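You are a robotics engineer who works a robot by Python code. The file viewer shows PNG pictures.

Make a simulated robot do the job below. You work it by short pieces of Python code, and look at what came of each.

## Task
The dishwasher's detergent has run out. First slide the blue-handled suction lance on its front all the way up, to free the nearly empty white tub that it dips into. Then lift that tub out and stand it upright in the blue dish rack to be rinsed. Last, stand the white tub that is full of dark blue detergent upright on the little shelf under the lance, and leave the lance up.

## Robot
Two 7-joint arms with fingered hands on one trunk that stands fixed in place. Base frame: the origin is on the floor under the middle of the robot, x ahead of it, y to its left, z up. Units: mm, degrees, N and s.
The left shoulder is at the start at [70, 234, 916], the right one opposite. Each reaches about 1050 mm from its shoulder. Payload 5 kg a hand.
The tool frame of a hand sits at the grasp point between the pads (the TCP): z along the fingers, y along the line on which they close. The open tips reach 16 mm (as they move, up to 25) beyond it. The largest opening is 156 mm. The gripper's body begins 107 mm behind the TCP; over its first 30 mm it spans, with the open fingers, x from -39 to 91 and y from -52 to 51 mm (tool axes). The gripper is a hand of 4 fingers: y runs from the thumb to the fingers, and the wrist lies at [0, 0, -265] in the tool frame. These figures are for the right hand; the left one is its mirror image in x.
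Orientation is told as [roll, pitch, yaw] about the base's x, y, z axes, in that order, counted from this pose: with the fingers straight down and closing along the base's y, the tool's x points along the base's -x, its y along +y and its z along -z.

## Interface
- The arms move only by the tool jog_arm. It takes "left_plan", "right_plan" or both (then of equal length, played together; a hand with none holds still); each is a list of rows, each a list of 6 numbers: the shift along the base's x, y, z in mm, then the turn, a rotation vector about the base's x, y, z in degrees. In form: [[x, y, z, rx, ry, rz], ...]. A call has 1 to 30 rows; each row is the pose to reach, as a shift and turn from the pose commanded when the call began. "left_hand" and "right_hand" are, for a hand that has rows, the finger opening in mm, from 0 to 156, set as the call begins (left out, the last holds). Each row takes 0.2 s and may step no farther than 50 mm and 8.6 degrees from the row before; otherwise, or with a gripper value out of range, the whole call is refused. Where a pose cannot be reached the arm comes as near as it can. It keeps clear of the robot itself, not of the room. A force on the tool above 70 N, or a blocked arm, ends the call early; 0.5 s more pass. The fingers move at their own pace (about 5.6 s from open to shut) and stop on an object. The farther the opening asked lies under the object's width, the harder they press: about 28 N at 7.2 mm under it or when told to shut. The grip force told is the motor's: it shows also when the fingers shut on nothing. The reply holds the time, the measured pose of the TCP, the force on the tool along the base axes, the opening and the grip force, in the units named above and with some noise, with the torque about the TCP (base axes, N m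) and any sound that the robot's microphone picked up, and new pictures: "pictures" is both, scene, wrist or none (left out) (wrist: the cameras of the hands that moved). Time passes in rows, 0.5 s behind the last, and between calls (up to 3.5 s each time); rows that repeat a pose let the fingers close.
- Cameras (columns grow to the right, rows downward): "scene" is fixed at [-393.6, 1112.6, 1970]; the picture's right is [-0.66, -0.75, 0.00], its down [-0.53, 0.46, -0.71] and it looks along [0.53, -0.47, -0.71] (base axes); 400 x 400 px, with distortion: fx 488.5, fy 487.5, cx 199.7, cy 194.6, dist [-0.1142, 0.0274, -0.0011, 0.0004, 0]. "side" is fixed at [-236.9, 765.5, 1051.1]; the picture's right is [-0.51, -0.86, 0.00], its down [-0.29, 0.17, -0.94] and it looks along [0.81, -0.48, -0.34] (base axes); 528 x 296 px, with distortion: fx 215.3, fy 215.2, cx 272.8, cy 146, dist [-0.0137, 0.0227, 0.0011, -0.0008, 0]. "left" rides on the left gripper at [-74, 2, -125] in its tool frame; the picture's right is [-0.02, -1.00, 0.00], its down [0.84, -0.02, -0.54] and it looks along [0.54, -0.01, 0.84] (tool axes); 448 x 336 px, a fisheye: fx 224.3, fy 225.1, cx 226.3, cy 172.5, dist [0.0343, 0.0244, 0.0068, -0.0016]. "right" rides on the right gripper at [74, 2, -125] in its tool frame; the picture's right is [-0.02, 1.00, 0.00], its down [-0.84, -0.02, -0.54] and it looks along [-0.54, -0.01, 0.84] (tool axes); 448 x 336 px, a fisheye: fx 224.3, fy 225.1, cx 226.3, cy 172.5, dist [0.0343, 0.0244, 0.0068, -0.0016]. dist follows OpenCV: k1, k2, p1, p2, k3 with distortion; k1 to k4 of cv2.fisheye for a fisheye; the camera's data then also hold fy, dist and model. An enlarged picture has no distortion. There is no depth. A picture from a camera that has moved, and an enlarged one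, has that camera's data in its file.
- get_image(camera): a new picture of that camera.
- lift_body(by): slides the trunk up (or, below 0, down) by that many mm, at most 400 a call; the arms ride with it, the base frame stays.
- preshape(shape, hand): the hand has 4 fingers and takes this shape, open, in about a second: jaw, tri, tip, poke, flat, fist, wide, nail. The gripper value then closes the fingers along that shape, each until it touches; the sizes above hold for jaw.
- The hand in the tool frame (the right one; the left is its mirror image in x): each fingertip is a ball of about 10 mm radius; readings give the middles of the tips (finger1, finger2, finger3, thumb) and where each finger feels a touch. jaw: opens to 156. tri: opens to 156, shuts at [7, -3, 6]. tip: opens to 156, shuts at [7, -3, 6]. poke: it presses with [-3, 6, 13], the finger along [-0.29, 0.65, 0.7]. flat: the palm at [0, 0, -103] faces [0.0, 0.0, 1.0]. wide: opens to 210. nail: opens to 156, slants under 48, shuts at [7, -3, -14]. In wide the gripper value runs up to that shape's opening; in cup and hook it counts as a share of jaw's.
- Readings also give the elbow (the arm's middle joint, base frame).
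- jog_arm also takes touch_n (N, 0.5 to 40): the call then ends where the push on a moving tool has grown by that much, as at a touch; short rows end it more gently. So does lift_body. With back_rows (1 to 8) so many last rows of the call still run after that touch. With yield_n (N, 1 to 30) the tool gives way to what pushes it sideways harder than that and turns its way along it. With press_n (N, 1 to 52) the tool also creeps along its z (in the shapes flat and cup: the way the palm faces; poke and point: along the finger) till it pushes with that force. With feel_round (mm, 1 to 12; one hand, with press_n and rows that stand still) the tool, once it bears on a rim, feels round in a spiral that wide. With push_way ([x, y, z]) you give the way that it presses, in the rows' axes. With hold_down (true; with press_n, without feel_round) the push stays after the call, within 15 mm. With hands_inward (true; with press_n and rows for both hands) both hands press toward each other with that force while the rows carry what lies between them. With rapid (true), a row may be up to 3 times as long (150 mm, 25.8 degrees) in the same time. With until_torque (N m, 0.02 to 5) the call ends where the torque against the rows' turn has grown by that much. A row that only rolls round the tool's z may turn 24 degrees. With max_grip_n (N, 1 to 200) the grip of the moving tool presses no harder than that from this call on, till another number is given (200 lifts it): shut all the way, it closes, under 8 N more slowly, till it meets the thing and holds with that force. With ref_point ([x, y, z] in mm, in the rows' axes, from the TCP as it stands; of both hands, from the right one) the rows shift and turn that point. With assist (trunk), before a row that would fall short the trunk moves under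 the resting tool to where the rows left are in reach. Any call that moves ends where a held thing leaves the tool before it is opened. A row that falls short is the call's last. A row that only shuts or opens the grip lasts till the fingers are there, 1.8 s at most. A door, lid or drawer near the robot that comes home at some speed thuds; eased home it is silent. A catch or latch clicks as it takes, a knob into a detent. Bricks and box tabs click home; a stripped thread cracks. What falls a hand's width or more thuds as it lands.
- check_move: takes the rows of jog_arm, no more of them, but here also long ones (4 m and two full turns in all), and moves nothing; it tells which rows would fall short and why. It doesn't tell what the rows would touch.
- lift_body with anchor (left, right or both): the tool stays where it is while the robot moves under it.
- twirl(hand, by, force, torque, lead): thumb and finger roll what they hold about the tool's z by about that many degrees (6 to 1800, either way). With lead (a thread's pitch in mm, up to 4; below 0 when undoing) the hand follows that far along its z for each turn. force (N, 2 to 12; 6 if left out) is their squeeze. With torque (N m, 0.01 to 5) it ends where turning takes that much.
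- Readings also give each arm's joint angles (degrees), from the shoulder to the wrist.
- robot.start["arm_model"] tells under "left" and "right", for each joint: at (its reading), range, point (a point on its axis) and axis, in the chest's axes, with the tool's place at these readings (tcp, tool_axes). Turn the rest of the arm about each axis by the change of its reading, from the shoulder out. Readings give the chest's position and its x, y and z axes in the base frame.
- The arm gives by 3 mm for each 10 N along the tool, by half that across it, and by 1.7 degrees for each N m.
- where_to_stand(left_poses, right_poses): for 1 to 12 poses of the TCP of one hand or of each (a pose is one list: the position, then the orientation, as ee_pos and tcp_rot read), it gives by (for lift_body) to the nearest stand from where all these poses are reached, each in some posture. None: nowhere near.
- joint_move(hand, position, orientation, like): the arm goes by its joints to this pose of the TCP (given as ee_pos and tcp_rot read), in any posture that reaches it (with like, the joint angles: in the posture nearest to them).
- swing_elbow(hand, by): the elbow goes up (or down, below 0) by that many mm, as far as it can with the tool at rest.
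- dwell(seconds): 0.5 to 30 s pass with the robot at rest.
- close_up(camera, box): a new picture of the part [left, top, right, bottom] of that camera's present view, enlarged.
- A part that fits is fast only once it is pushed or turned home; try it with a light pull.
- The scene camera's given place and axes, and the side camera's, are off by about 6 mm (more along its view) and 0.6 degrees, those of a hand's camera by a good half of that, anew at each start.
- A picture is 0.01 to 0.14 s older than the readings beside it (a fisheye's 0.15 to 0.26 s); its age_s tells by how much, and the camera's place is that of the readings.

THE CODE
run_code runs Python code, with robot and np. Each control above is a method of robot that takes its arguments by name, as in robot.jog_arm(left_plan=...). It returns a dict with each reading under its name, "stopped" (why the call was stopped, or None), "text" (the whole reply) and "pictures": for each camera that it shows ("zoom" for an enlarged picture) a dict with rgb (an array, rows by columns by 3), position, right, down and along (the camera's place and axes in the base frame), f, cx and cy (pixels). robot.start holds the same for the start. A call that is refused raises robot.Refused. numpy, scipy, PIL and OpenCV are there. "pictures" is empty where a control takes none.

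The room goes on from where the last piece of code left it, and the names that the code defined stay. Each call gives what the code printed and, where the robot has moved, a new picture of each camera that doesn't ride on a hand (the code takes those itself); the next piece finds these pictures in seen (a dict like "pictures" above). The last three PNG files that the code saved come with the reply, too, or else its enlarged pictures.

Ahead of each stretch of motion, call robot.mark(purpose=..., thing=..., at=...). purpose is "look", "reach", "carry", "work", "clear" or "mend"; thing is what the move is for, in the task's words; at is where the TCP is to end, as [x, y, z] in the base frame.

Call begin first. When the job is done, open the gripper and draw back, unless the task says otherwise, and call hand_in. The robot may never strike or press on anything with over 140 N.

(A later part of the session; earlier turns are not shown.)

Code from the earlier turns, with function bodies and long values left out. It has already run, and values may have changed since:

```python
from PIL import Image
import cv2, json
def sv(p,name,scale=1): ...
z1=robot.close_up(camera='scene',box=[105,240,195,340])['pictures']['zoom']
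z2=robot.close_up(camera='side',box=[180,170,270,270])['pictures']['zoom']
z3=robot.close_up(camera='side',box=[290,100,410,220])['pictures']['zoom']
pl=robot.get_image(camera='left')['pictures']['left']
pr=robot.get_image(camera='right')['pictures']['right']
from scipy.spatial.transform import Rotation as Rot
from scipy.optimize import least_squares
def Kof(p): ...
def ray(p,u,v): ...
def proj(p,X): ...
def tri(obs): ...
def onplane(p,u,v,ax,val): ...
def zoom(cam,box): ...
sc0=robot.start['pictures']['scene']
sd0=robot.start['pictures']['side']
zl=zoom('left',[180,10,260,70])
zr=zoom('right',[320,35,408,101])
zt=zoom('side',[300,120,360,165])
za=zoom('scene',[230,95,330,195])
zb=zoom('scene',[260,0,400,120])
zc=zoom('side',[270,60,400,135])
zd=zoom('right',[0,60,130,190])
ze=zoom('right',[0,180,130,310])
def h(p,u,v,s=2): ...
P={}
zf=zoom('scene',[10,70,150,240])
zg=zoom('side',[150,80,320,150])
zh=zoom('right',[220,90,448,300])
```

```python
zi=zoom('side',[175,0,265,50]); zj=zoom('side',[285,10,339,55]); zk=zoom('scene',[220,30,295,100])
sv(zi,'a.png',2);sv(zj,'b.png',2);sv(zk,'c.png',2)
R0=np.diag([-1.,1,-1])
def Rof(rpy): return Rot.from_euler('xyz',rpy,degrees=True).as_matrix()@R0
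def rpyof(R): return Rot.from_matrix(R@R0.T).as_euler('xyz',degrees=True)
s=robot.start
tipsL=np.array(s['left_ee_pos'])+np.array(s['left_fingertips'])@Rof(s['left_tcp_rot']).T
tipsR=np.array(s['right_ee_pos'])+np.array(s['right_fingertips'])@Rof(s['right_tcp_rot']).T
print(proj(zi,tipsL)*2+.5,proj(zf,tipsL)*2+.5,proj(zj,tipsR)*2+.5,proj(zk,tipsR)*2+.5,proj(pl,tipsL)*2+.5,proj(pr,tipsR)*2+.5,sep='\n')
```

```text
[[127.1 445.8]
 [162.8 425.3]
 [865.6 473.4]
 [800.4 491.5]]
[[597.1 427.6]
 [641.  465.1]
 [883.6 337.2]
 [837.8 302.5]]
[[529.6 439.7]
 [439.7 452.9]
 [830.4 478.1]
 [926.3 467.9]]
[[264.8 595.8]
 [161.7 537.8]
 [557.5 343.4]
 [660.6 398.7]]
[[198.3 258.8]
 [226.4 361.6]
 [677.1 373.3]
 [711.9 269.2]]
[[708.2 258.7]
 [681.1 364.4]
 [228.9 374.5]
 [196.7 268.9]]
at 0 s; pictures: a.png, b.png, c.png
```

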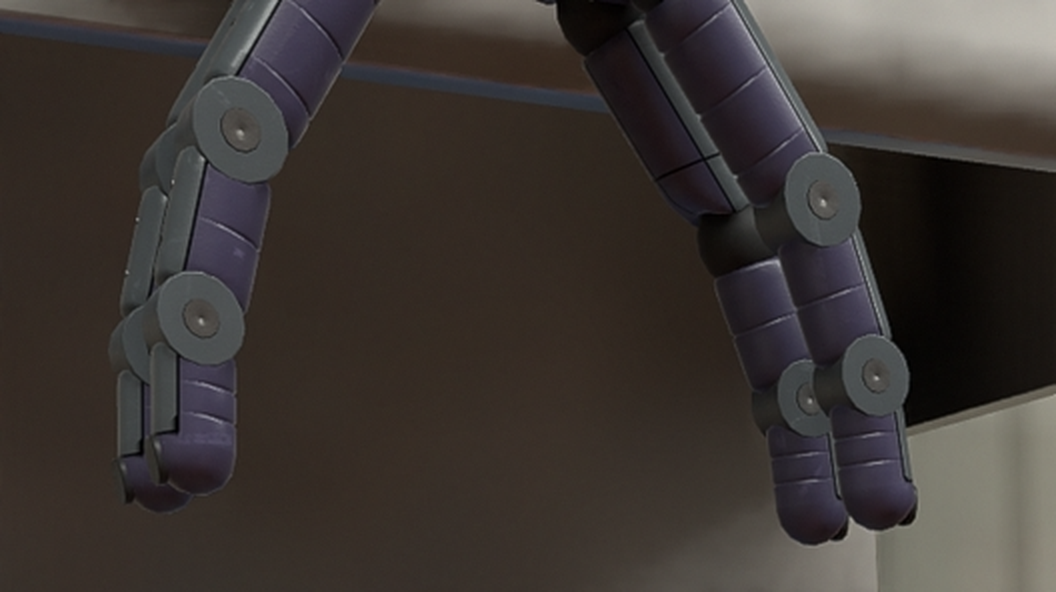

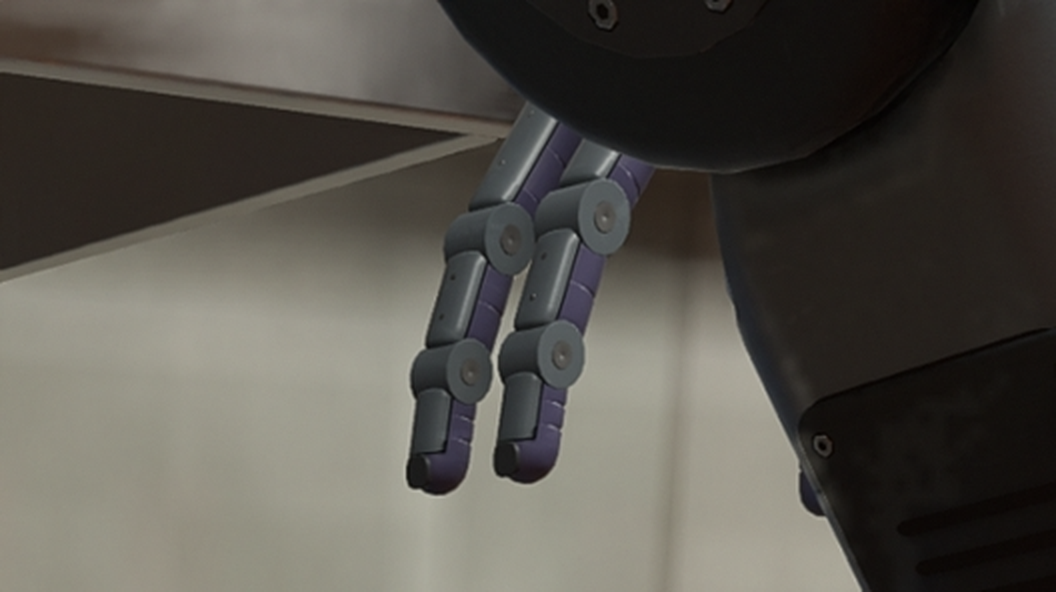

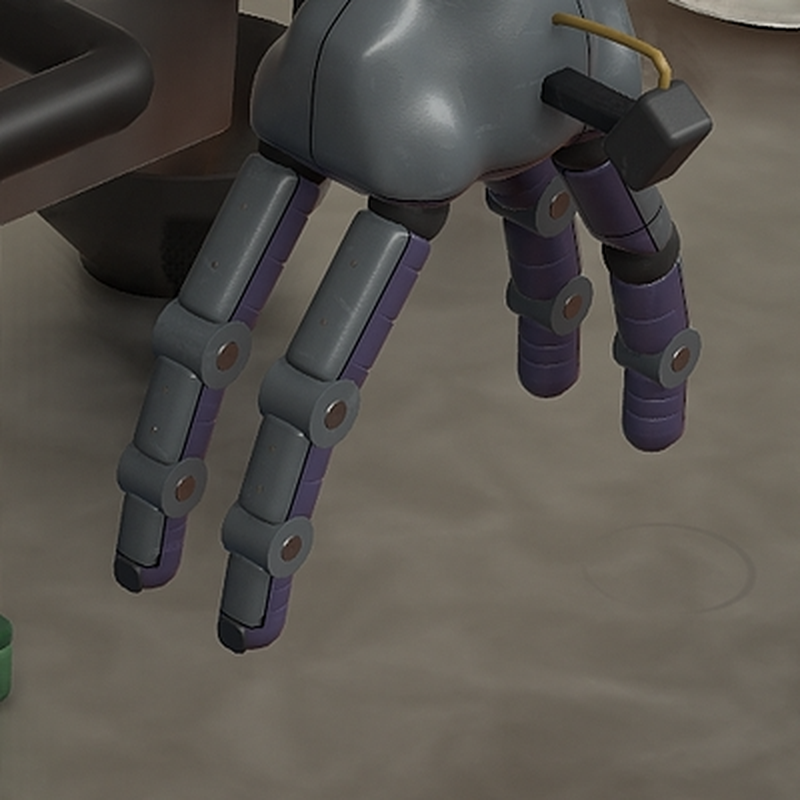

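```python
for z,n in ((z1,'scene'),(za,'scene'),(zb,'scene'),(zf,'scene'),(zk,'scene'),(sc0,'scene'),(z2,'side'),(z3,'side'),(zt,'side'),(zc,'side'),(zg,'side'),(zi,'side'),(zj,'side'),(sd0,'side'),(zl,'left'),(pl,'left'),(zr,'right'),(zh,'right'),(pr,'right'),(zd,'right')): z['cam']=n
P['dw_FL']=[h(zf,439,776),h(zg,129,465),h(zh,828,155)]
P['dw_FR']=[h(zg,967,337),h(zh,54,171),h(zt,209,22)]
P['pl_FL']=[h(zf,442,713),h(zg,151,402),h(zh,834,188)]
P['pl_FR']=[h(zg,936,296),h(zh,78,207)]
P['pl_BL']=[h(zg,67,255),h(zf,50,305)]
P['ct_FL']=[h(zg,997,269),h(zh,15,200),h(zc,333,402)]
P['pan_TL']=[h(zf,531,749),h(zg,254,477),h(zh,723,146)]
P['disp_TL']=[h(zf,604,755),h(zg,350,532),h(zr,768,735),h(zl,300,160)]
P['disp_TR']=[h(zf,770,660),h(zg,565,492),h(zr,393,742)]
P['disp_BL']=[h(zf,612,789),h(zg,356,580),h(zr,708,719),h(zl,316,181)]
KN=[(h(zi,157,477),tipsL[0]),(h(zi,197,457),tipsL[1]),(h(zi,876,495),tipsL[2]),(h(zi,809,512),tipsL[3]),
(h(zf,587,434),tipsL[0]),(h(zf,629,473),tipsL[1]),(h(zj,528,454),tipsR[0]),(h(zj,440,466),tipsR[1]),
(h(zk,251,620),tipsR[0]),(h(zk,148,560),tipsR[1]),(h(zk,549,368),tipsR[2]),(h(zk,652,421),tipsR[3])]
cams=['scene','side','left','right']
COR={c:np.zeros(6) for c in cams}
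def cor(p,c=None):
    c=COR[p['cam']] if c is None else c
    A=np.stack([p['right'],p['down'],p['along']],1)
    B=A@Rot.from_rotvec(np.radians(c[3:])).as_matrix()
    q=dict(p);q['position']=np.array(p['position'])+A@c[:3];q['right'],q['down'],q['along']=B.T
    return q
names=list(P)
def res(x):
    C={c:x[6*i:6*i+6] for i,c in enumerate(cams)};X=dict(zip(names,x[24:].reshape(-1,3)));r=[]
    for c in cams:
        k=1 if c in('scene','side') else .55
        r+=list(C[c]/(k*np.array([4,4,9,.4,.4,.4])))
    for n in names:
        for p,u,v in P[n]:
            o,d=ray(cor(p,C[p['cam']]),u,v); r+=list(np.cross(X[n]-o,d)/(2.5 if n in('tubtop','h_L','h_R','hose') else 1.0))
    for (p,u,v),Y in KN:
        o,d=ray(cor(p,C[p['cam']]),u,v); r+=list(np.cross(Y-o,d)/2.0)
    for a,b in (('sh_BL','sh_BR'),('sh_BL','sh_FL'),('sh_FL','sh_FR'),('dw_FL','dw_FR'),('pl_FL','pl_FR'),('pl_FL','pl_BL'),('disp_TL','disp_TR'),('h_L','h_R')): r.append((X[a][2]-X[b][2])/0.7)
    return np.array(r)
x0=np.concatenate([np.zeros(24)]+[tri(P[n])[0] for n in names])
so=least_squares(res,x0,loss='soft_l1')
for i,c in enumerate(cams): COR[c]=so.x[6*i:6*i+6]; print(c,np.round(COR[c],2).tolist())
def T(obs): return tri([(cor(p),u,v) for p,u,v in obs])
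for n in names: print(n,*T(P[n]))
for (p,u,v),Y in KN:
    o,d=ray(cor(p),u,v); print(round(np.linalg.norm(np.cross(Y-o,d)),1),end=' ')
print()
print('rackFL',*T([h(zf,470,565),h(zg,238,265),h(zh,813,283)]))
print('rackFR',*T([h(zg,843,208),h(zh,170,295)]))
print('rackBL',*T([h(zf,155,256),h(zg,136,187)]))
print('rackBR',*T([h(zg,602,158),h(zh,120,647)]))
```

```text
scene [0.06, 3.49, 9.97, 0.42, 0.19, -0.17]
side [1.32, 1.36, -15.89, -0.04, -0.23, 0.13]
left [-0.26, -2.37, -3.69, 0.12, -0.23, -0.19]
right [1.24, -1.14, 0.29, 0.04, 0.08, -0.07]
sh_BL [589.5 658.4 311.6] [0.8, 0.6, 1.1, 0.6]
sh_BR [589.5 500.7 310.1] [0.7, 0.6, 0.3]
sh_FL [452.5 657.8 311. ] [0.4, 0.4, 0.4, 0.3]
sh_FR [452.3 500.6 310.7] [0.8, 1.5, 0.8, 1.1]
h_L [519.8 614.5 613.1] [0.8, 1.4, 0.8, 2.2]
h_R [519.9 544.5 610.4] [0.2, 1.3, 1.0, 0.7]
hose [590.5 519.7 565.9] [0.5, 1.0, 0.6]
tubtop [516.  591.3 492.8] [1.8, 1.6, 0.6, 0.4]
dw_FL [594.5 716.5 797.6] [0.3, 0.1, 0.2]
dw_FR [593.4  81.  797.5] [0.2, 0.1, 0.1]
pl_FL [612.5 696.7 829.9] [1.2, 0.7, 0.9]
pl_FR [613.6  99.  830. ] [0.4, 0.4]
pl_BL [1218.3  697.7  828.4] [0.1, 0.1]
ct_FL [600.1  48.4 849.1] [0.8, 0.0, 0.7]
pan_TL [590.1 648.1 778.7] [0.6, 0.3, 0.4]
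disp_TL [586.4 594.  732.3] [1.5, 0.4, 1.2, 1.2]
disp_TR [585.2 444.  732.3] [0.1, 0.1, 0.1]
disp_BL [585.2 594.5 699.1] [1.6, 0.7, 2.0, 0.4]
0.5 1.2 0.6 0.6 0.9 1.4 1.1 1.2 1.0 0.7 0.5 0.6 
rackFL [658.2 632.  899.4] [2.3, 2.4, 0.9]
rackFR [657.8 162.5 900.7] [0.6, 0.6]
rackBL [1121.1  634.8  900.4] [1.4, 1.4]
rackBR [1135.3  161.9  897.5] [0.9, 0.9]
at 0 s; pictures: none, as the robot has not moved
```

```python
def OP(o,ax,val): return onplane(cor(o[0]),o[1],o[2],ax,val)
def fitcirc(obs,x0):
    def f(x): return [np.hypot(*(OP(o,2,x[2])[:2]-x[:2]))-x[3] for o in obs]
    s=least_squares(f,x0);return s.x,s.fun
print('tub rim',*fitcirc([h(zl,228,545),h(zl,389,734),h(zl,549,552),h(zl,340,361),h(zr,543,450),h(zr,335,540),h(zr,480,381),h(zr,395,599),(z1,113,183),(z1,223,180),(z1,168,224),(z2,205,129),(z2,279,117),(z2,240,144),(z2,245,100)],[516,591,493,48]))
print('handle',OP(h(zl,400,499),2,612),OP(h(zl,400,589),2,612))
print('bracket top back',*T([h(zl,360,221),h(zr,497,678)]),*T([h(zl,466,224),h(zr,449,678)]), OP(h(zr,401,664),0,590))
print('bracket front',OP(h(zr,577,484),1,595),OP(h(zr,470,481),1,564))
print('hood bottom FL',OP(h(zf,306,223),0,593),OP(h(zf,306,223),1,716))
print('hood FR', OP(h(zk,233,133),0,593),OP(h(zj,510,137),0,593), T([h(zk,233,133),h(zj,512,137)]))
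print('cab shelf front edge',OP(h(zt,750,592),0,602),OP(h(zt,1056,498),0,602),OP(h(za,515,560),0,602),OP(h(za,800,377),0,602), OP(h(zd,340,415),0,602),OP(h(zd,896,407),0,602))
print('cab shelf right corner',T([h(zd,340,415),h(zb,515,782)]))
print('counter underside',OP(h(zc,333,454),0,600),OP(h(zc,690,407),0,600))
print('side wall',OP(h(zt,268,10),0,602),OP(h(zt,237,580),0,602),OP(h(zt,218,580),0,602))
```

```text
tub rim [516.3 590.5 494.7  50.1] [ 0.1  0.1 -0.8 -0.3 -0.3 -0.  -0.6 -0.6  0.6  0.4 -0.6  0.5  0.9  0.3  0.3]
handle [529.8 581.3 612. ] [509.8 581.4 612. ]
bracket top back [590.1 592.8 581.4] [0.7, 0.7] [589.3 565.5 585.9] [0.2, 0.2] [590.  568.9 543.8]
bracket front [507.3 595.  579.5] [506.8 564.  552.5]
hood bottom FL [ 593.   716.5 1253.3] [ 594.2  716.  1252.4]
hood FR [ 593.    73.4 1247.8] [ 593.    81.8 1253.4] (array([ 587. ,   83. , 1252.8]), [2.3, 2.3])
cab shelf front edge [ 602.  -285.5  462.4] [ 602.  -519.6  461.7] [ 602.  -349.4  482.3] [ 602.  -616.3  480.7] [ 602.  -742.   550.1] [ 602.  -255.6  571.2]
cab shelf right corner (array([ 621.8, -846.1,  451.7]), [2.6, 2.6])
counter underside [600.   46.7 813.9] [ 600.  -301.4  810.6]
side wall [602.   44.2 796. ] [602.   43.4 546.6] [602.   53.9 549. ]
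at 0 s; pictures: none, as the robot has not moved
```

```python
def line_y(obs):
    A=[];b=[]
    for p,u,v in obs:
        o,d=ray(cor(p),u,v); n=np.array([d[2],-d[0]]);n/=np.linalg.norm(n);A.append(n);b.append(n@o[[0,2]])
    x=np.linalg.lstsq(np.array(A),np.array(b),rcond=None)[0];return x,np.array(A)@x-b
xz,e=line_y([h(zt,750,592),h(zt,1056,498),h(za,515,560),h(za,800,377),h(zd,340,415),h(zd,896,407)]);print('shelf edge',xz,e)
print('counter edge',*line_y([h(zc,333,402),h(zc,680,358),h(za,90,318),h(za,665,0),h(zd,0,536),h(zd,896,517)]))
print('side wall',OP(h(zt,268,10),0,xz[0]),OP(h(zt,237,580),0,xz[0]),OP(h(zt,218,580),0,xz[0]))
def cylpts(c,z,r=50,n=90):
    a=np.linspace(0,2*np.pi,n);return np.stack([c[0]+r*np.cos(a),c[1]+r*np.sin(a),np.full(n,z)],1)
def sil(o,c,r):
    oo,d=ray(cor(o[0]),o[1],o[2]);d2=d[:2]/np.linalg.norm(d[:2]);w=np.array(c[:2])-oo[:2]
    return abs(w[0]*d2[1]-w[1]*d2[0])-r
S=[h(zt,420,140),h(zt,607,150),h(zt,402,420),h(zt,580,440),h(za,308,260),h(za,286,420)]
def f(x):
    return [sil(o,x,x[3]) for o in S]+[(np.hypot(*(OP(o,2,x[2])[:2]-x[:2]))-x[3])*0.27 for o in (h(zt,505,117),h(zt,515,166))]
s_=least_squares(f,[800,-250,640,50]);print(s_.x,s_.fun)
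def draw(p,ptsets,name,s=2):
    im=np.array(Image.fromarray(np.array(p['rgb']).astype('uint8')).resize((p['rgb'].shape[1]*s,p['rgb'].shape[0]*s),Image.LANCZOS))
    for X in ptsets:
        for u,v in (proj(cor(p),X)+.5)*s-.5:
            if abs(u)<5000 and abs(v)<5000: cv2.circle(im,(int(round(u)),int(round(v))),1,(255,40,40),-1)
    Image.fromarray(im).save(name)
c=s_.x
draw(zt,[cylpts(c,c[2],c[3],40),cylpts(c,xz[1],c[3],40)],'a.png')
draw(z1,[cylpts([516.3,590.5],494.7,50,40),cylpts([516.3,590.5],311,50,40)],'b.png')
zt2=zoom('side',[316,125,342,140]);zt2['cam']='side'
Image.fromarray((255*(np.array(zt2['rgb'])/255.)**0.5).astype('uint8')).resize((1056,592),Image.LANCZOS).save('c.png')
```

```text
shelf edge [625.2 446.2] [ 0.1 -0.6  0.9 -0.  -2.6  2.2]
counter edge [601.8 848.5] [-0.3  0.2  1.  -0.7 -0.3  0.2]
side wall [625.2  24.4 788.9] [625.2  23.6 532.7] [625.2  34.4 535.3]
[ 849.4 -350.1  624.1   50.3] [ 1.  -0.6 -1.   0.6  0.5 -0.5  0.1  0.1]
at 0 s; pictures: a.png, b.png, c.png
```

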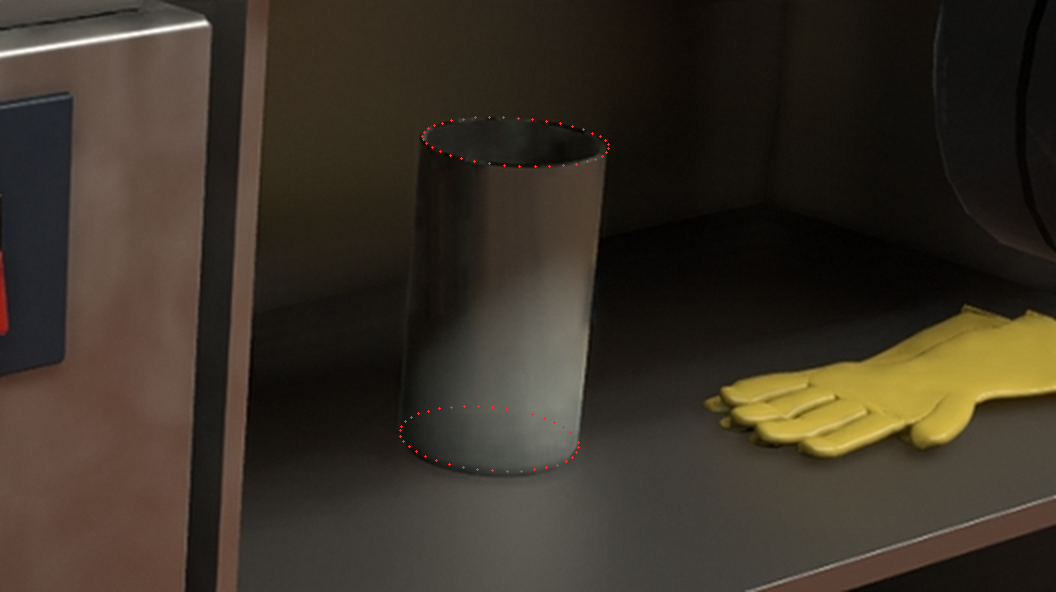

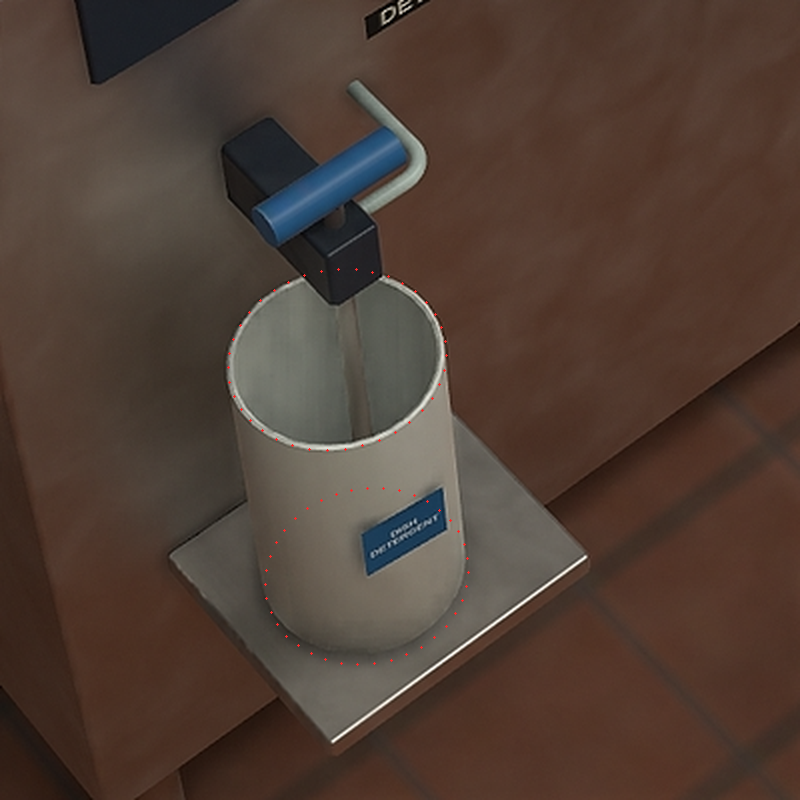

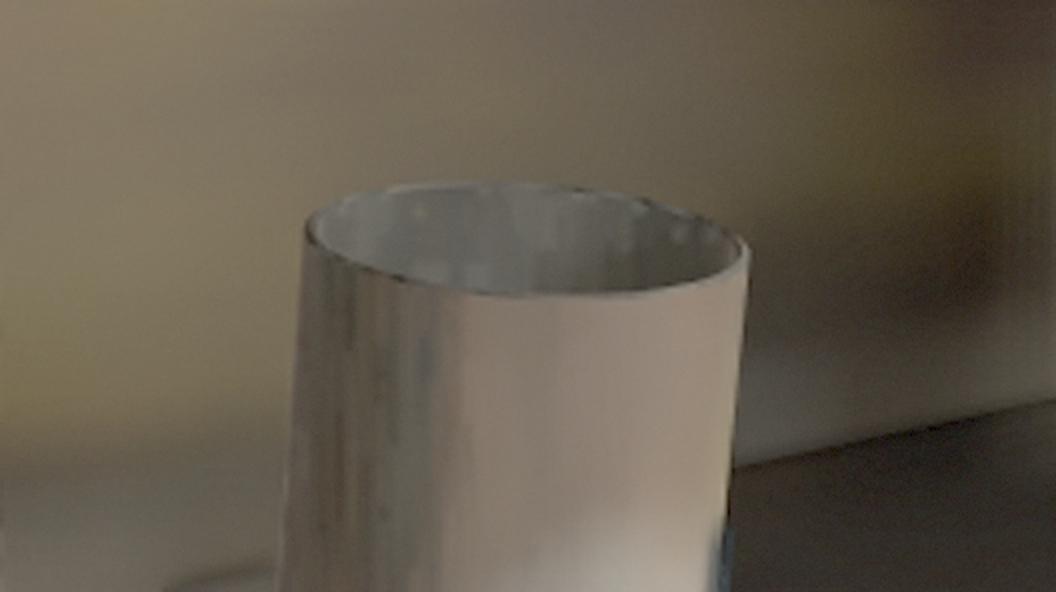

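```python
from scipy.interpolate import PchipInterpolator, BSpline
AM=robot.start['arm_model']
def fk(q,side='left',chest=(0,0,916)):
    m=AM[side];R=np.eye(3);t=np.zeros(3);pts=[]
    for i in range(7):
        p=np.array(m['point'][i]);a=np.array(m['axis'][i]);a=a/np.linalg.norm(a)
        pts.append(R@p+t+chest)
        Ri=Rot.from_rotvec(a*np.radians(q[i]-m['at'][i])).as_matrix()
        t=R@(p-Ri@p)+t;R=R@Ri
    return R@np.array(m['tcp'])+t+chest,R@np.array(m['tool_axes']).T,np.array(pts)
def Rside(yaw,down=0): return Rot.from_euler('z',yaw,degrees=True).as_matrix()@Rof([0,-90+down,0])
def Rlance(t): return Rot.from_euler('y',-t,degrees=True).as_matrix()@Rof([0,0,90])
CMD={'p':np.array(robot.start['left_ee_pos'],float),'R':Rof(robot.start['left_tcp_rot'])}
def curve(ctrl,n=600):
    # ctrl: list of (p,R) control poses, a clamped B-spline (cuts corners)
    Ps=np.array([c[0] for c in ctrl],float);Q=np.array([Rot.from_matrix(c[1]).as_quat() for c in ctrl])
    for i in range(1,len(Q)):
        if Q[i]@Q[i-1]<0: Q[i]*=-1
    k=min(2,len(ctrl)-1);m=len(ctrl)
    kn=np.r_[np.zeros(k),np.linspace(0,1,m-k+1),np.ones(k)];u=np.linspace(0,1,n)
    return BSpline(kn,Ps,k)(u),Rot.from_quat(BSpline(kn,Q,k)(u))
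def timed(ctrl,v=42,w=7,up=4,dn=4):
    p,r=curve(ctrl,3000)
    ds=np.maximum(np.linalg.norm(np.diff(p,axis=0),axis=1)/v,np.degrees((r[1:]*r[:-1].inv()).magnitude())/w)
    s=np.r_[0,np.cumsum(ds)];N=int(np.ceil(s[-1]+(up+dn)/2))
    tt=np.linspace(0,N,2001);sm=lambda x:(1-np.cos(np.pi*np.clip(x,0,1)))/2
    vel=sm(tt/up)*sm((N-tt)/dn);S=np.cumsum(vel);S=S/S[-1]*s[-1]
    idx=np.clip(np.searchsorted(s,np.interp(np.arange(1,N+1),tt,S)),0,len(s)-1);idx[-1]=len(s)-1
    return [(p[i],r[i].as_matrix()) for i in idx]
def rows(poses,base=None):
    b=base or (CMD['p'],CMD['R'])
    return [[float(x) for x in np.r_[p-b[0],np.degrees(Rot.from_matrix(R@b[1].T).as_rotvec())]] for p,R in poses]
def here(): return (CMD['p'].copy(),CMD['R'].copy())
def show(r):
    print('\n'.join(l for l in r['text'].split('\n') if not l.startswith('right_') and not l.startswith('chest axes')))
def go(poses,**kw):
    global last
    last=robot.jog_arm(left_plan=rows(poses),**kw)
    if last['stopped']: CMD['p']=np.array(last['left_ee_pos'],float);CMD['R']=Rof(last['left_tcp_rot'])
    else: CMD['p'],CMD['R']=np.array(poses[-1][0],float),poses[-1][1]
    show(last);return last
def pose6(p,R): return [float(x) for x in np.r_[p,rpyof(R)]]
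RL=Rlance(30);print(np.round(RL,2).tolist(),np.round(Rside(0),2).tolist())
H=np.array([519.8,579.5,612.])
pre=H-RL[:,2]*65
pl1=timed([here(),(np.array([440,575,800.]),RL),(pre,RL)])
print(len(pl1));print(robot.check_move(left_plan=rows(pl1))['text'])
seq=[(pre,RL),(H,RL),(H+[0,0,215],RL),(H+[0,0,215]-RL[:,2]*50,RL),(np.array([400,590,800.]),RL),(np.array([400,590,450.]),Rside(0)),(np.array([516,590,445.]),Rside(0)),(np.array([410,590,460.]),Rside(0)),(np.array([410,590,1060.]),Rside(0)),(np.array([780,430,1060.]),Rside(0)),(np.array([780,430,972.]),Rside(0))]
print(robot.check_move(left_plan=rows(seq))['text'])
print(robot.where_to_stand(left_poses=[pose6(*s) for s in seq[1:3]+seq[5:]]+[pose6([849,-350,575],Rside(-37,0.5))])['text'])
```

```text
[[-0.0, -0.87, 0.5], [-1.0, 0.0, 0.0], [-0.0, -0.5, -0.87]] [[-0.0, 0.0, 1.0], [0.0, 1.0, 0.0], [-1.0, 0.0, -0.0]]
19
every row is in reach
left fingertips at the last pose, as now bent (base frame): [[414.0, 601.0, 619.0], [414.0, 557.0, 619.0], [566.0, 557.0, 707.0], [567.0, 601.0, 707.0]]
left hand would fall short: row 6, 7, 8, 9, 10 (row 6: joint 2 at its end (1 is at the shoulder); short by 152.0 mm and 48.0 degrees; another posture of the arm reaches the last pose; with assist the robot looks for a place from which the rows are in reach)
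left fingertips at the last pose, as now bent (base frame): [[786.0, 517.0, 994.0], [786.0, 517.0, 950.0], [786.0, 341.0, 950.0], [786.0, 341.0, 994.0]]
code11:51: UserWarning: Gimbal lock detected. Setting third angle to zero since it is not possible to uniquely determine all angles.
  print(robot.where_to_stand(left_poses=[pose6(*s) for s in seq[1:3]+seq[5:]]+[pose6([849,-350,575],Rside(-37,0.5))])['text'])
by: -200.0
at 0 s; pictures: scene, side
```

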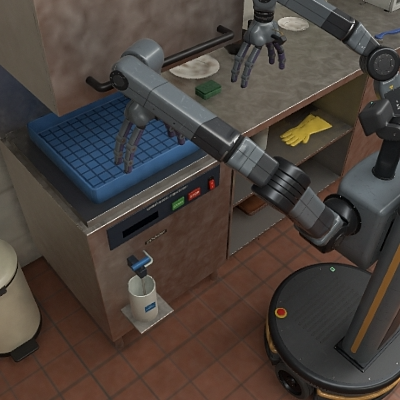

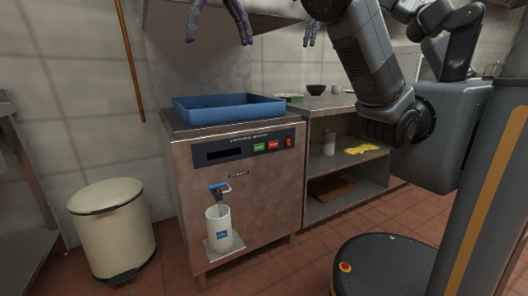

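```python
import warnings;warnings.filterwarnings('ignore')
LIM=np.array(AM['left']['range'])
def ik(p,R,q0,chest=(0,0,916),elz=None,wq=0.02):
    def f(q):
        pp,RR,pts=fk(q,'left',chest)
        r=list(pp-p)+list(200*Rot.from_matrix(RR@R.T).as_rotvec())+list(wq*(q-q0))
        if elz is not None: r.append(0.2*(pts[3][2]-elz))
        return r
    s=least_squares(f,np.clip(q0,LIM[:,0]+.01,LIM[:,1]-.01),bounds=(LIM[:,0],LIM[:,1]));return s.x,np.linalg.norm(s.fun[:6])
q0=np.array(robot.start['left_joint angles'])
print(fk(q0)[0],fk(q0)[2][3])
rng=np.random.default_rng(0)
def family(p,R,chest=(0,0,916),n=40):
    out=[]
    for i in range(n):
        q,e=ik(np.array(p,float),R,rng.uniform(LIM[:,0],LIM[:,1]),chest,wq=0.002)
        if e<1 and q[1]<100: out.append(np.r_[q,fk(q,'left',chest)[2][3]])
    out=np.array(out);return out[np.lexsort((out[:,9],out[:,5]>0))]
for nm,p,R in (('lance',H,RL),('lance up',H+[0,0,215],RL),('tub',[516,590,445],Rside(0)),('rack',[780,430,972],Rside(0))):
    print(nm);print(family(p,R))
```

```text
[ 451.7  543.2 1139.5] [  91.7  439.8 1201.6]
lance
[[  34.4   -6.9   50.5  114.4   -8.4 -111.6  126.5  285.8  216.4  637.4]
 [  35.1   -7.3   51.   114.2   -9.2 -111.5  125.7  289.1  214.1  640.1]
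 [  47.3  -13.    59.9  112.   -22.6 -108.4  114.2  337.6  182.2  691.8]
 [ -44.9   55.9   46.5  124.4   64.4  -70.4 -172.   -39.3  537.7  774.4]
 [ -44.9   55.9   46.5  124.4   64.4  -70.4 -172.   -39.3  537.7  774.4]
 [ -66.    63.    60.   124.7   70.4  -59.9 -167.7  -46.2  559.4  846.5]
 [  93.7  -16.3   98.4  107.   -61.   -83.2   85.6  415.9  165.8  933.7]
 [ 109.9  -10.9  111.9  106.2  -73.   -70.5   79.8  404.   196.9 1024.1]
 [   0.3   22.    49.9  109.8 -143.   101.9  -33.5   92.8  388.4  599.8]
 [ -14.5   36.9   46.1  107.7 -126.7   90.3  -21.5   25.   463.3  652.1]
 [  52.2  -15.5   79.9  120.   154.3  107.1  -87.4  347.9  171.   707.7]
 [ -38.2   54.7   49.5  106.3 -109.    72.7  -11.7  -26.4  534.6  759.2]
 [ -47.7   59.2   53.5  106.  -104.1   67.2   -9.9  -33.1  548.9  795.9]
 [ -56.3   62.3   57.9  105.9 -100.4   63.    -8.8  -35.7  557.6  824.8]
 [ -58.1   62.9   59.   105.9  -99.7   62.1   -8.6  -36.   559.   830.4]
 [ -59.1   63.1   59.5  105.9  -99.3   61.7   -8.5  -36.1  559.8  833.3]
 [ 123.7   -5.2  126.1  124.8  109.    58.9 -123.7  373.7  228.  1095.7]
 [ 140.2    7.6  133.6  125.1   99.7   41.1 -128.9  308.2  303.3 1167. ]
 [ 170.    36.5  134.3  124.2   62.6    9.2 -117.8  139.1  461.3 1176.7]
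 [ 170.    36.5  134.3  124.2   62.6    9.2 -117.8  139.1  461.3 1176.7]
 [ 145.    12.   135.1  125.2   96.7   35.6 -130.1  283.4  329.  1180.5]]
lance up
[[ -12.2   61.9   48.2  122.2   73.7 -102.7 -169.8   60.8  555.1  771.1]
 [ -46.3   69.4   73.6  122.5   84.1  -89.6 -167.4    8.2  573.5  844.3]
 [  82.6  -11.6   60.8  104.7  -56.3 -115.   104.3  419.1  190.7  887.2]
 [  82.6  -11.6   60.8  104.7  -56.3 -115.   104.3  419.1  190.7  887.2]
 [  82.6  -11.6   60.8  104.7  -56.3 -115.   104.3  419.1  190.7  887.2]
 [  83.9  -12.2   62.   104.6  -57.6 -114.   103.6  419.3  187.8  894.5]
 [  90.6  -14.6   67.9  104.   -64.3 -108.8  100.5  417.6  174.5  931.9]
 [ 130.   -16.4  104.   103.1  -97.1  -77.1   95.3  340.1  165.  1132.8]
 [ 142.4  -12.6  115.1  103.5 -108.2  -66.7   97.8  294.3  185.8 1184.4]
 [  11.1   51.1   44.2  104.7 -123.8  115.   -14.5  132.1  521.3  721.6]
 [  -1.3   59.2   47.5  103.8 -113.3  106.8   -9.7   88.4  547.8  756.7]
 [ -27.7   68.5   61.9  103.1 -100.5   94.9   -6.    36.2  571.   818.7]
 [ -41.1   70.6   71.2  103.   -96.2   90.6   -5.3   20.6  575.3  843.5]
 [  82.8  -13.3   70.4  121.4  118.4  115.   -95.3  417.7  182.6  883.5]
 [ 167.1    0.5  123.6  120.6   52.3   45.4  -90.2  166.2  263.9 1254.3]]
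tub
[[  -3.8   -7.4   62.9   95.8   91.3  -63.2   -2.7   61.5  217.5  563.6]
 [   2.3  -10.    68.8   95.8   85.3  -68.8   -2.9   95.9  202.5  565.4]
 [ -19.3    4.1   48.2   95.1  111.5  -47.6   -6.6  -24.7  283.1  579.7]
 [ -21.9    6.9   45.7   94.8  116.3  -44.8   -8.4  -38.1  299.3  586.6]
 [ -26.6   12.7   41.2   93.8  126.8  -40.1  -13.3  -59.2  331.9  602.7]
 [  26.7  -13.    92.5   94.8   63.8  -88.5   -8.4  225.9  186.5  603. ]
 [  35.9  -11.1  101.4   94.    55.1  -95.1  -12.3  270.5  197.3  627.9]
 [  39.   -10.1  104.5   93.7   51.8  -97.3  -14.   285.   203.3  637.8]
 [ -35.    27.1   32.1   89.6  157.5  -34.   -31.6  -82.   409.3  650.4]
 [ -35.5   28.3   31.3   89.1  160.3  -33.9  -33.4  -82.3  415.4  654.7]
 [  44.9   -7.5  110.3   92.9   45.2 -101.2  -17.6  310.8  218.   658.6]
 [ -36.2   29.9   30.3   88.5  164.   -33.8  -35.8  -82.3  423.1  660.3]
 [ -41.5   64.6   -2.3   77.3 -124.8  -49.9  -76.3   -6.3  550.3  780.7]
 [ -23.2   78.3  -36.7   75.8 -103.2  -61.8  -82.    58.4  573.5  822.5]
 [ 170.    99.4  126.6   75.7  -98.8  -64.6  -82.6   74.6  575.8  830.3]
 [  31.3   81.9 -101.3   75.6  -90.8  -69.9  -83.1  106.6  576.8  843.4]
 [  47.2   81.  -119.9   75.6  -87.7  -72.   -83.   119.5  576.1  847.9]
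 [  50.9   80.7 -124.3   75.6  -86.8  -72.6  -83.   123.1  575.8  849. ]
 [  68.    77.5 -146.2   75.7  -81.3  -76.3  -82.6  146.8  572.6  855.7]
 [  68.6   77.3 -147.    75.7  -81.   -76.5  -82.6  148.   572.3  856. ]
 [  20.8  -11.7   92.6   76.1 -109.4   83.5  155.1  193.   194.6  587.6]
 [ -23.7   11.1   31.4   79.5  -37.4   42.6  142.6  -41.9  318.1  592.2]
 [ -34.4   26.8   15.9   86.     1.9   34.4  119.3  -79.   399.9  642.8]
 [ -43.6   49.     3.3   93.4   49.5   38.8   89.5  -64.4  499.8  727.5]
 [ 154.7   99.5  141.8   95.8   88.4   62.9   77.    59.9  576.7  834.7]
 [ -10.5   82.6  -55.1   95.8   91.2   65.4   77.    75.2  578.4  841.9]
 [   9.1   83.6  -76.5   95.8   93.5   67.6   77.1   88.7  579.1  847.6]
 [  26.4   83.7  -95.1   95.7   95.2   69.2   77.2   98.7  579.2  851.5]
 [  49.6   82.8 -120.3   95.7   97.7   71.6   77.5  114.   578.6  856.9]
 [  66.    80.8 -138.8   95.6  100.4   74.2   77.9  130.8  576.8  862. ]]
rack
[[  26.8   22.     8.3  116.6   21.3  -54.5   93.4  245.   369.4  641.5]
 [  25.2   27.2    6.4  116.7   21.9  -52.1   98.5  231.9  397.1  648.6]
 [  21.    43.7    0.6  116.6   21.7  -44.3  115.7  191.7  476.4  690.9]
 [  52.1  -23.    35.   114.1    6.1  -71.1   47.3  347.6  113.5  734.2]
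 [  18.9   55.9   -3.9  116.2   19.1  -38.5  130.   165.2  523.3  738.6]
 [  18.1   65.2   -7.9  115.6   15.4  -34.2  142.3  148.   550.5  782.3]
 [  30.1   83.2  -28.9  113.4    2.3  -26.9  172.   123.5  580.5  881. ]
 [ 133.6   86.7 -136.2  112.    -6.2  -24.5 -172.   117.2  583.   928.5]
 [ 141.3  -23.   128.   107.8  -31.7  -62.3  -23.8  294.1  119.9 1164. ]
 [ 158.1    0.6  147.   106.4  -41.4  -50.3  -47.6  226.7  255.1 1231.6]
 [ 158.1    0.6  147.   106.4  -41.4  -50.3  -47.6  226.7  255.1 1231.6]
 [  29.1   18.    25.   106.9 -142.3   55.8 -110.9  256.2  355.2  642.1]
 [  23.1   39.5   16.   106.1 -136.3   45.7  -92.2  203.2  464.2  684.6]
 [  21.6   47.4   12.9  106.  -135.    41.9  -85.1  185.2  497.2  712. ]
 [  20.1   59.9    7.7  105.9 -134.2   35.9  -72.9  159.7  539.9  765.7]
 [  20.5   68.8    3.   106.  -135.    32.   -63.3  144.5  561.6  809.9]
 [  25.4   78.6   -6.5  106.3 -137.7   27.9  -50.7  130.7  577.2  864.3]
 [  25.7   78.8   -6.8  106.3 -137.7   27.9  -50.5  130.4  577.4  865.4]
 [  65.2   86.4  -50.1  106.9 -142.3   25.1  -37.4  121.6  582.6  915.5]
 [  66.4   86.4  -51.4  106.9 -142.3   25.   -37.3  121.5  582.6  916. ]
 [  70.6   86.6  -55.6  106.9 -142.5   25.   -36.8  121.3  582.6  917.7]
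 [  96.7   87.   -82.4  107.1 -143.5   24.6  -34.3  120.1  582.6  926.4]
 [ 101.5   87.   -87.3  107.1 -143.7   24.5  -33.9  119.9  582.6  927.9]
 [ -66.    93.1   79.9  107.2 -144.2   24.4  -32.7  119.4  582.5  931.9]
 [ -65.3   93.2   79.2  107.2 -144.2   24.3  -32.6  119.4  582.5  932.2]
 [ 140.4   85.8 -127.3  107.4 -145.7   23.9  -29.3  118.1  582.   943.3]
 [ -23.2   96.1   35.3  107.7 -147.8   23.5  -24.9  116.7  580.8  957.5]
 [ 144.5  -20.8  147.   116.1  162.1   61.5  134.3  286.6  125.1 1172.9]]
at 0 s; pictures: none, as the robot has not moved
```

```python
def sim(q,poses,chest=(0,0,916),every=3,pr_=True):
    out=[]
    for i,(p,R) in enumerate(poses):
        q,e=ik(p,R,q,chest,wq=0.05);out.append(q)
        if pr_ and (i%every==every-1 or i==len(poses)-1): print(np.round(p),np.round(q),np.round(fk(q,'left',chest)[2][3]),round(e,1))
    return q
A=lambda *x:np.array(x,float)
RL2=Rot.from_euler('y',-30,degrees=True).as_matrix()@Rof([0,0,-90])
for nm,RLx,qs in (('B',RL,A(-30,50,48,106,-112,78,-14)),('A',RL2,A(-30,48,42,124,58,-80,3))):
    print('=====',nm)
    q,e=ik(H,RLx,qs)
    top=H+[0,0,205]
    q=sim(q,timed([(H,RLx),(top,RLx)]),every=20)
    q=sim(q,timed([(top,RLx),(top-RLx[:,2]*60,RLx),(A(410,590,830),RLx),(A(400,590,445),Rside(0)),(A(516,590,445),Rside(0))]),every=4)
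    print('up')
    q=sim(q,timed([(A(516,590,445),Rside(0)),(A(410,590,455),Rside(0)),(A(410,590,550),Rside(0)),(A(410,590,1000),Rside(0)),(A(500,560,1080),Rside(0)),(A(780,450,1070),Rside(0)),(A(780,450,972),Rside(0))]),every=4)
ch=(0,0,716)
for nm,p,R in (('full',[849,-350,575],Rside(-37)),('out',[520,-100,590],Rside(-37)),('mid',[490,250,500],Rside(-20)),('place',[520,579,445],Rside(0))):
    print(nm);print(family(p,R,ch,25))
```

```text
===== B
[520. 580. 817.] [ -23.   66.   58.  104. -103.   96.   -7.] [ 41. 566. 802.] 0.0
[456. 584. 852.] [ -23.   61.   68.  108. -103.  106.   -9.] [ 26. 556. 780.] 0.0
[411. 590. 738.] [ -32.   30.   73.  128. -115.   88.  -40.] [-76. 435. 666.] 0.0
[405. 590. 643.] [ -39.    5.   63.  129. -112.   55.  -84.] [-137.  291.  636.] 0.0
[411. 590. 550.] [ -30.  -10.   56.  112.  -87.   46. -151.] [-90. 202. 603.] 0.0
[475. 590. 452.] [ -15.   -5.   57.   93.  -90.   55. -172.] [ -7. 229. 572.] 58.7
[516. 590. 445.] [ -15.   -1.   51.   90.  -90.   50. -172.] [  1. 252. 570.] 63.3
up
[435. 590. 465.] [ -16.   -8.   62.   96.  -90.   62. -172.] [-13. 213. 574.] 62.7
[410. 590. 623.] [  -7.  -13.   75.  109.  -90.   75. -172.] [ 35. 188. 568.] 12.7
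[410. 590. 790.] [  -7.   -3.   76.  122.  -91.   75. -152.] [ 38. 247. 565.] 0.0
[422. 586. 957.] [  -3.   20.   77.  125.  -95.   77. -124.] [ 58. 384. 597.] 0.0
[ 520.  551. 1068.] [   3.   43.   63.  120. -105.   69. -104.] [ 95. 494. 679.] 0.0
[ 676.  491. 1072.] [  14.   56.   33.  111. -118.   52.  -89.] [141. 535. 747.] 0.0
[779. 450. 987.] [  22.   51.   13.  104. -131.   41.  -86.] [180. 513. 731.] 0.0
[780. 450. 972.] [  20.   51.   13.  104. -131.   39.  -86.] [175. 511. 725.] 0.0
===== A
[520. 580. 817.] [-19.  63.  52. 123.  75. -99.  11.] [ 44. 558. 781.] 0.0
[456. 584. 852.] [ -18.   58.   62.  127.   78. -110.    9.] [ 35. 547. 758.] 0.0
[411. 590. 738.] [ -20.   29.   66.  133.   75. -101.    7.] [-18. 433. 638.] 0.0
[405. 590. 643.] [-18.   9.  67. 129.  76. -90.   5.] [-23. 316. 586.] 0.0
[411. 590. 550.] [-13.  -6.  69. 119.  82. -81.   2.] [  4. 230. 569.] 0.0
[475. 590. 452.] [ -2. -11.  70. 100.  88. -71.  -2.] [ 69. 198. 565.] 0.0
[516. 590. 445.] [  1. -10.  68.  96.  86. -68.  -3.] [ 91. 204. 565.] 0.0
up
[435. 590. 465.] [ -5. -13.  73. 104.  91. -73.  -0.] [ 50. 185. 567.] 0.0
[410. 590. 623.] [ -8. -15.  74. 127.  88. -74.  21.] [ 29. 175. 570.] 0.0
[410. 590. 790.] [ -8.  -5.  75. 141.  83. -75.  46.] [ 32. 236. 565.] 0.0
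[422. 586. 957.] [  24.   11.   70.  144.   64. -100.   67.] [219. 330. 611.] 0.0
[ 520.  551. 1068.] [ 30.  25.  46. 137.  50. -91.  82.] [244. 404. 661.] 0.0
[ 676.  491. 1072.] [ 35.  24.  22. 125.  33. -75.  88.] [275. 389. 675.] 0.0
[779. 450. 987.] [ 31.  18.  12. 115.  23. -59.  86.] [269. 347. 648.] 0.0
[780. 450. 972.] [ 29.  17.  13. 115.  23. -57.  86.] [261. 343. 640.] 0.0
full
[[  45.5  -23.   -40.9   46.8  -44.9   -9.4  149.8  312.2   76.4  513. ]
 [  45.5  -23.   -40.9   46.8  -44.9   -9.4  149.8  312.2   76.4  513. ]
 [  45.5  -23.   -40.9   46.8  -44.9   -9.4  149.8  312.2   76.4  513. ]
 [  45.5  -23.   -40.9   46.8  -44.9   -9.4  149.8  312.2   76.4  513. ]
 [  45.5  -23.   -40.9   46.8  -45.    -9.4  149.8  312.2   76.4  513. ]
 [  50.9  -16.9  -52.2   46.   -52.1  -11.3  172.   337.8  106.5  524.6]
 [  57.3  -12.1  -64.5   45.9  -52.4  -14.4 -172.   361.5  131.1  545.4]
 [ 102.6  -17.7 -147.    50.5  -20.4  -32.6 -101.5  397.5  109.9  761.2]
 [  45.4  -22.7  -23.8   49.2 -151.6    9.7 -115.8  318.2   85.5  513.4]
 [  45.9  -21.9  -25.1   49.5 -153.8    9.9 -111.9  321.1   89.3  514.3]
 [  48.8  -18.3  -31.3   51.3 -164.    11.2  -93.3  335.3  107.   520.7]]
out
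[[ -12.2   12.   -47.   139.7  -20.2  -34.2  106.    18.1  283.3  370.5]
 [  -9.2   16.   -48.   139.2  -23.3  -34.3  113.3   36.7  306.8  372.4]
 [  -7.    18.7  -48.9  138.9  -25.4  -34.5  118.3   50.   322.6  375.2]
 [ -25.3   -7.1  -44.6  142.3   -5.   -37.1   71.7  -56.8  167.4  393.3]
 [  12.9   36.9  -59.9  137.1  -36.6  -39.5  151.5  152.3  421.6  429.1]
 [ -36.1  -23.   -45.5  144.     4.8  -42.6   46.5  -96.9   74.6  448.6]
 [  34.7   46.9  -76.4  136.6  -40.1  -45.9  172.   226.2  468.2  503.9]
 [  60.    50.6  -97.5  136.6  -40.4  -52.6 -172.   282.8  484.4  588.5]
 [  67.    50.5 -103.4  136.6  -40.2  -54.4 -168.1  295.2  484.4  612.1]
 [  67.4   50.5 -103.8  136.6  -40.1  -54.5 -167.9  295.9  484.4  613.5]
 [ 108.5   38.8 -137.7  137.4  -35.1  -66.4 -141.8  350.5  436.4  784.3]]
mid
[[ 149.    49.3  147.   137.5  -72.2  -78.6 -105.9  204.5  511.7  886.5]
 [ -52.7   12.5   15.   138.2  -63.    20.5  172.  -182.4  318.1  484.3]
 [ -55.1   18.1   13.   139.4  -51.4   15.1  161.9 -183.8  350.   500.1]
 [ -58.8   25.6    9.7  144.   -20.4    7.3  131.6 -182.5  390.2  525.5]
 [ -58.8   25.6    9.7  144.   -20.4    7.3  131.7 -182.5  390.2  525.5]]
place
[[ -13.3   -4.8   54.8  124.9   81.3  -54.7   28.7    7.1  230.7  368.8]
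 [  28.6  -19.6   80.8  123.6   57.3  -90.1   16.3  238.2  146.4  418.3]
 [ -54.8   33.6   48.6  120.6  148.6  -14.9   -3.2 -145.8  448.3  537.6]
 [ -65.6   44.2   50.3  112.9 -164.   -18.7  -42.5 -134.7  496.7  600.4]
 [ 160.2   60.2  125.9  105.9  -75.2  -75.2  -81.1  139.4  551.6  852.2]
 [ 157.7   57.1  132.6  124.3  113.5   78.1   81.7  155.2  541.6  865.6]]
at 0 s; pictures: none, as the robot has not moved
```

```python
def handpts(p,R,w=156):
    loc=np.array([[x,y,z] for x in(-42,42) for y in(-w/2-22,w/2+22) for z in(16,-60)]+[[-95,0,-125],[45,0,-125],[0,55,-125],[0,-55,-125]],float)
    return p+loc@R.T
def sweep(qa,qb,w=156,chest=(0,0,916),n=11):
    pa=fk(qa,'left',chest)[0];pb=fk(qb,'left',chest)[0];d=(pb-pa)/np.linalg.norm(pb-pa)
    for t in np.linspace(0,1,n):
        p,R,pts=fk(qa+(qb-qa)*t,'left',chest);hp=handpts(p,R,w)
        print(round(t,1),np.round(p),'z',np.round(R[:,2],1),'maxx',np.round(hp[np.argmax(hp[:,0])]),'wrist',np.round(pts[5]),'elb',np.round(pts[3]),'dev',round(np.linalg.norm(np.cross(p-pa,d))))
for nm,RLx,qs in (('B',RL,A(-10,50,45,106,-112,95,-14)),('A',RL2,A(-10,48,42,124,58,-95,3))):
    q,e=ik(H-RLx[:,2]*150,RLx,qs);print(nm,q,e);sweep(q0,q)
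for RLx in (RL,RL2):
  for dz in (0,150,280):
    for yaw in (0,25):
        o=A(0,0,dz);Rs=Rside(yaw);g=A(516,590,445);b=g-Rs[:,2]*120
        seq=[(pre,RLx),(H,RLx),(H+[0,0,205],RLx),(A(420,585,850),RLx),(b,Rs),(g,Rs),(b+[0,0,10],Rs),(b+[0,0,615],Rs),(A(780,450,1060),Rside(0)),(A(780,450,972),Rside(0))]
        print(RLx is RL,dz,yaw,robot.check_move(left_plan=rows([(p+o,R) for p,R in seq]))['text'].split('\n')[0][:170])
```

```text
B [ -18.7   43.1   62.3  115.8 -115.2  104.7  -17.1] 0.0030888382910317287
0.0 [ 452.  543. 1140.] z [-0.  0. -1.] maxx [ 547.  543. 1264.] wrist [ 452.  543. 1404.] elb [  92.  440. 1202.] dev 0
0.1 [ 469.  548. 1063.] z [-0.1 -0.1 -1. ] maxx [ 572.  560. 1181.] wrist [ 487.  562. 1327.] elb [ 102.  484. 1163.] dev 19
0.2 [482. 544. 996.] z [-0.1 -0.1 -1. ] maxx [ 588.  566. 1110.] wrist [ 507.  567. 1258.] elb [ 109.  521. 1117.] dev 34
0.3 [490. 535. 938.] z [-0.1 -0.1 -1. ] maxx [ 594.  567. 1051.] wrist [ 514.  565. 1200.] elb [ 112.  551. 1065.] dev 49
0.4 [495. 525. 890.] z [-0.1 -0.1 -1. ] maxx [ 593.  567. 1006.] wrist [ 510.  560. 1152.] elb [ 110.  572. 1009.] dev 63
0.5 [499. 517. 852.] z [ 0.  -0.2 -1. ] maxx [584. 572. 971.] wrist [ 495.  557. 1114.] elb [104. 583. 951.] dev 74
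0.6 [500. 513. 822.] z [ 0.1 -0.2 -1. ] maxx [589. 449. 827.] wrist [ 471.  558. 1082.] elb [ 93. 585. 892.] dev 80
0.7 [498. 517. 799.] z [ 0.2 -0.2 -1. ] maxx [596. 471. 813.] wrist [ 440.  562. 1053.] elb [ 77. 577. 834.] dev 77
0.8 [490. 529. 779.] z [ 0.3 -0.1 -0.9] maxx [595. 509. 803.] wrist [ 402.  568. 1026.] elb [ 57. 559. 780.] dev 64
0.9 [473. 551. 761.] z [ 0.4 -0.1 -0.9] maxx [578. 561. 793.] wrist [359. 575. 999.] elb [ 34. 531. 730.] dev 39
1.0 [445. 580. 742.] z [ 0.5 -0.  -0.9] maxx [539. 622. 778.] wrist [313. 580. 971.] elb [  9. 495. 687.] dev 0
A [ -16.    39.9   53.1  133.2   62.4 -108.    -0.5] 0.002416922215499621
0.0 [ 452.  543. 1140.] z [-0.  0. -1.] maxx [ 547.  543. 1264.] wrist [ 452.  543. 1404.] elb [  92.  440. 1202.] dev 0
0.1 [ 571.  497. 1093.] z [ 0.3 -0.2 -0.9] maxx [ 619.  534. 1237.] wrist [ 484.  562. 1334.] elb [ 101.  486. 1161.] dev 130
0.2 [ 659.  439. 1104.] z [ 0.6 -0.5 -0.6] maxx [ 704.  526. 1053.] wrist [ 502.  571. 1271.] elb [ 107.  524. 1113.] dev 234
0.3 [ 712.  418. 1155.] z [ 0.8 -0.6 -0.2] maxx [ 754.  478. 1074.] wrist [ 507.  574. 1217.] elb [ 110.  554. 1059.] dev 287
0.4 [ 734.  454. 1205.] z [ 0.9 -0.5  0.1] maxx [ 775.  469. 1104.] wrist [ 502.  577. 1171.] elb [ 109.  574. 1000.] dev 293
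0.5 [ 736.  532. 1211.] z [ 0.9 -0.2  0.3] maxx [ 776.  494. 1117.] wrist [ 488.  579. 1131.] elb [103. 584. 939.] dev 283
0.6 [ 720.  617. 1158.] z [1.  0.1 0.2] maxx [ 763.  537. 1097.] wrist [ 465.  582. 1095.] elb [ 93. 584. 878.] dev 278
0.7 [ 686.  671. 1057.] z [ 0.9  0.3 -0. ] maxx [ 735.  575. 1042.] wrist [ 435.  586. 1062.] elb [ 79. 572. 818.] dev 264
0.8 [629. 678. 936.] z [ 0.9  0.3 -0.4] maxx [ 693.  649. 1020.] wrist [ 399.  588. 1030.] elb [ 61. 551. 762.] dev 215
0.9 [549. 641. 825.] z [ 0.7  0.2 -0.7] maxx [631. 655. 896.] wrist [ 357.  586. 1000.] elb [ 41. 519. 711.] dev 123
1.0 [445. 580. 742.] z [ 0.5  0.  -0.9] maxx [539. 538. 778.] wrist [312. 579. 971.] elb [ 19. 479. 668.] dev 0
True 0 0 left hand would fall short: row 5, 6, 7, 8, 9 (row 5: joint 2 at its end (1 is at the shoulder); short by 169.0 mm and 47.0 degrees; another posture of the arm reaches th
True 0 25 left hand would fall short: row 5, 6, 7, 8, 9 (row 5: joint 2, 5 at its end (1 is at the shoulder); short by 153.0 mm and 39.0 degrees; another posture of the arm reaches
True 150 0 left hand would fall short: row 5, 6, 7, 8 (row 5: joint 2 at its end (1 is at the shoulder); short by 219.0 mm and 60.0 degrees; another posture of the arm reaches the l
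True 150 25 left hand would fall short: row 5, 6, 7, 8, 9 (row 5: joint 2, 4 at its end (1 is at the shoulder); short by 188.0 mm and 47.0 degrees; another posture of the arm reaches
True 280 0 left hand would fall short: row 5, 6, 7, 8 (row 5: joint 2 at its end (1 is at the shoulder); short by 162.0 mm and 44.0 degrees; another posture of the arm reaches the l
True 280 25 left hand would fall short: row 5, 6, 7, 8 (row 5: joint 2, 4 at its end (1 is at the shoulder); short by 145.0 mm and 37.0 degrees; another posture of the arm reaches th
False 0 0 left hand would fall short: row 1, 2, 3, 4, 5, 6, 7, 8, 9 (row 1: joint 7 at its end (1 is at the shoulder); short by 62.0 mm and 13.0 degrees; another posture of the arm
False 0 25 left hand would fall short: row 1, 2, 3, 4, 5, 6, 7, 8, 9 (row 1: joint 7 at its end (1 is at the shoulder); short by 62.0 mm and 13.0 degrees; another posture of the arm
False 150 0 left hand would fall short: row 1, 2, 3, 4, 5, 6, 7, 8 (row 1: joint 7 at its end (1 is at the shoulder); short by 43.0 mm and 13.0 degrees; another posture of the arm re
False 150 25 left hand would fall short: row 1, 2, 3, 4, 5, 6, 7, 8 (row 1: joint 7 at its end (1 is at the shoulder); short by 43.0 mm and 13.0 degrees; another posture of the arm re
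False 280 0 left hand would fall short: row 1, 2, 3, 4, 5, 6, 7, 8 (row 1: joint 7 at its end (1 is at the shoulder); short by 23.0 mm and 11.0 degrees; another posture of the arm re
False 280 25 left hand would fall short: row 1, 2, 3, 4, 5, 6, 7, 8 (row 1: joint 7 at its end (1 is at the shoulder); short by 23.0 mm and 11.0 degrees; another posture of the arm re
at 0 s; pictures: scene, side
```

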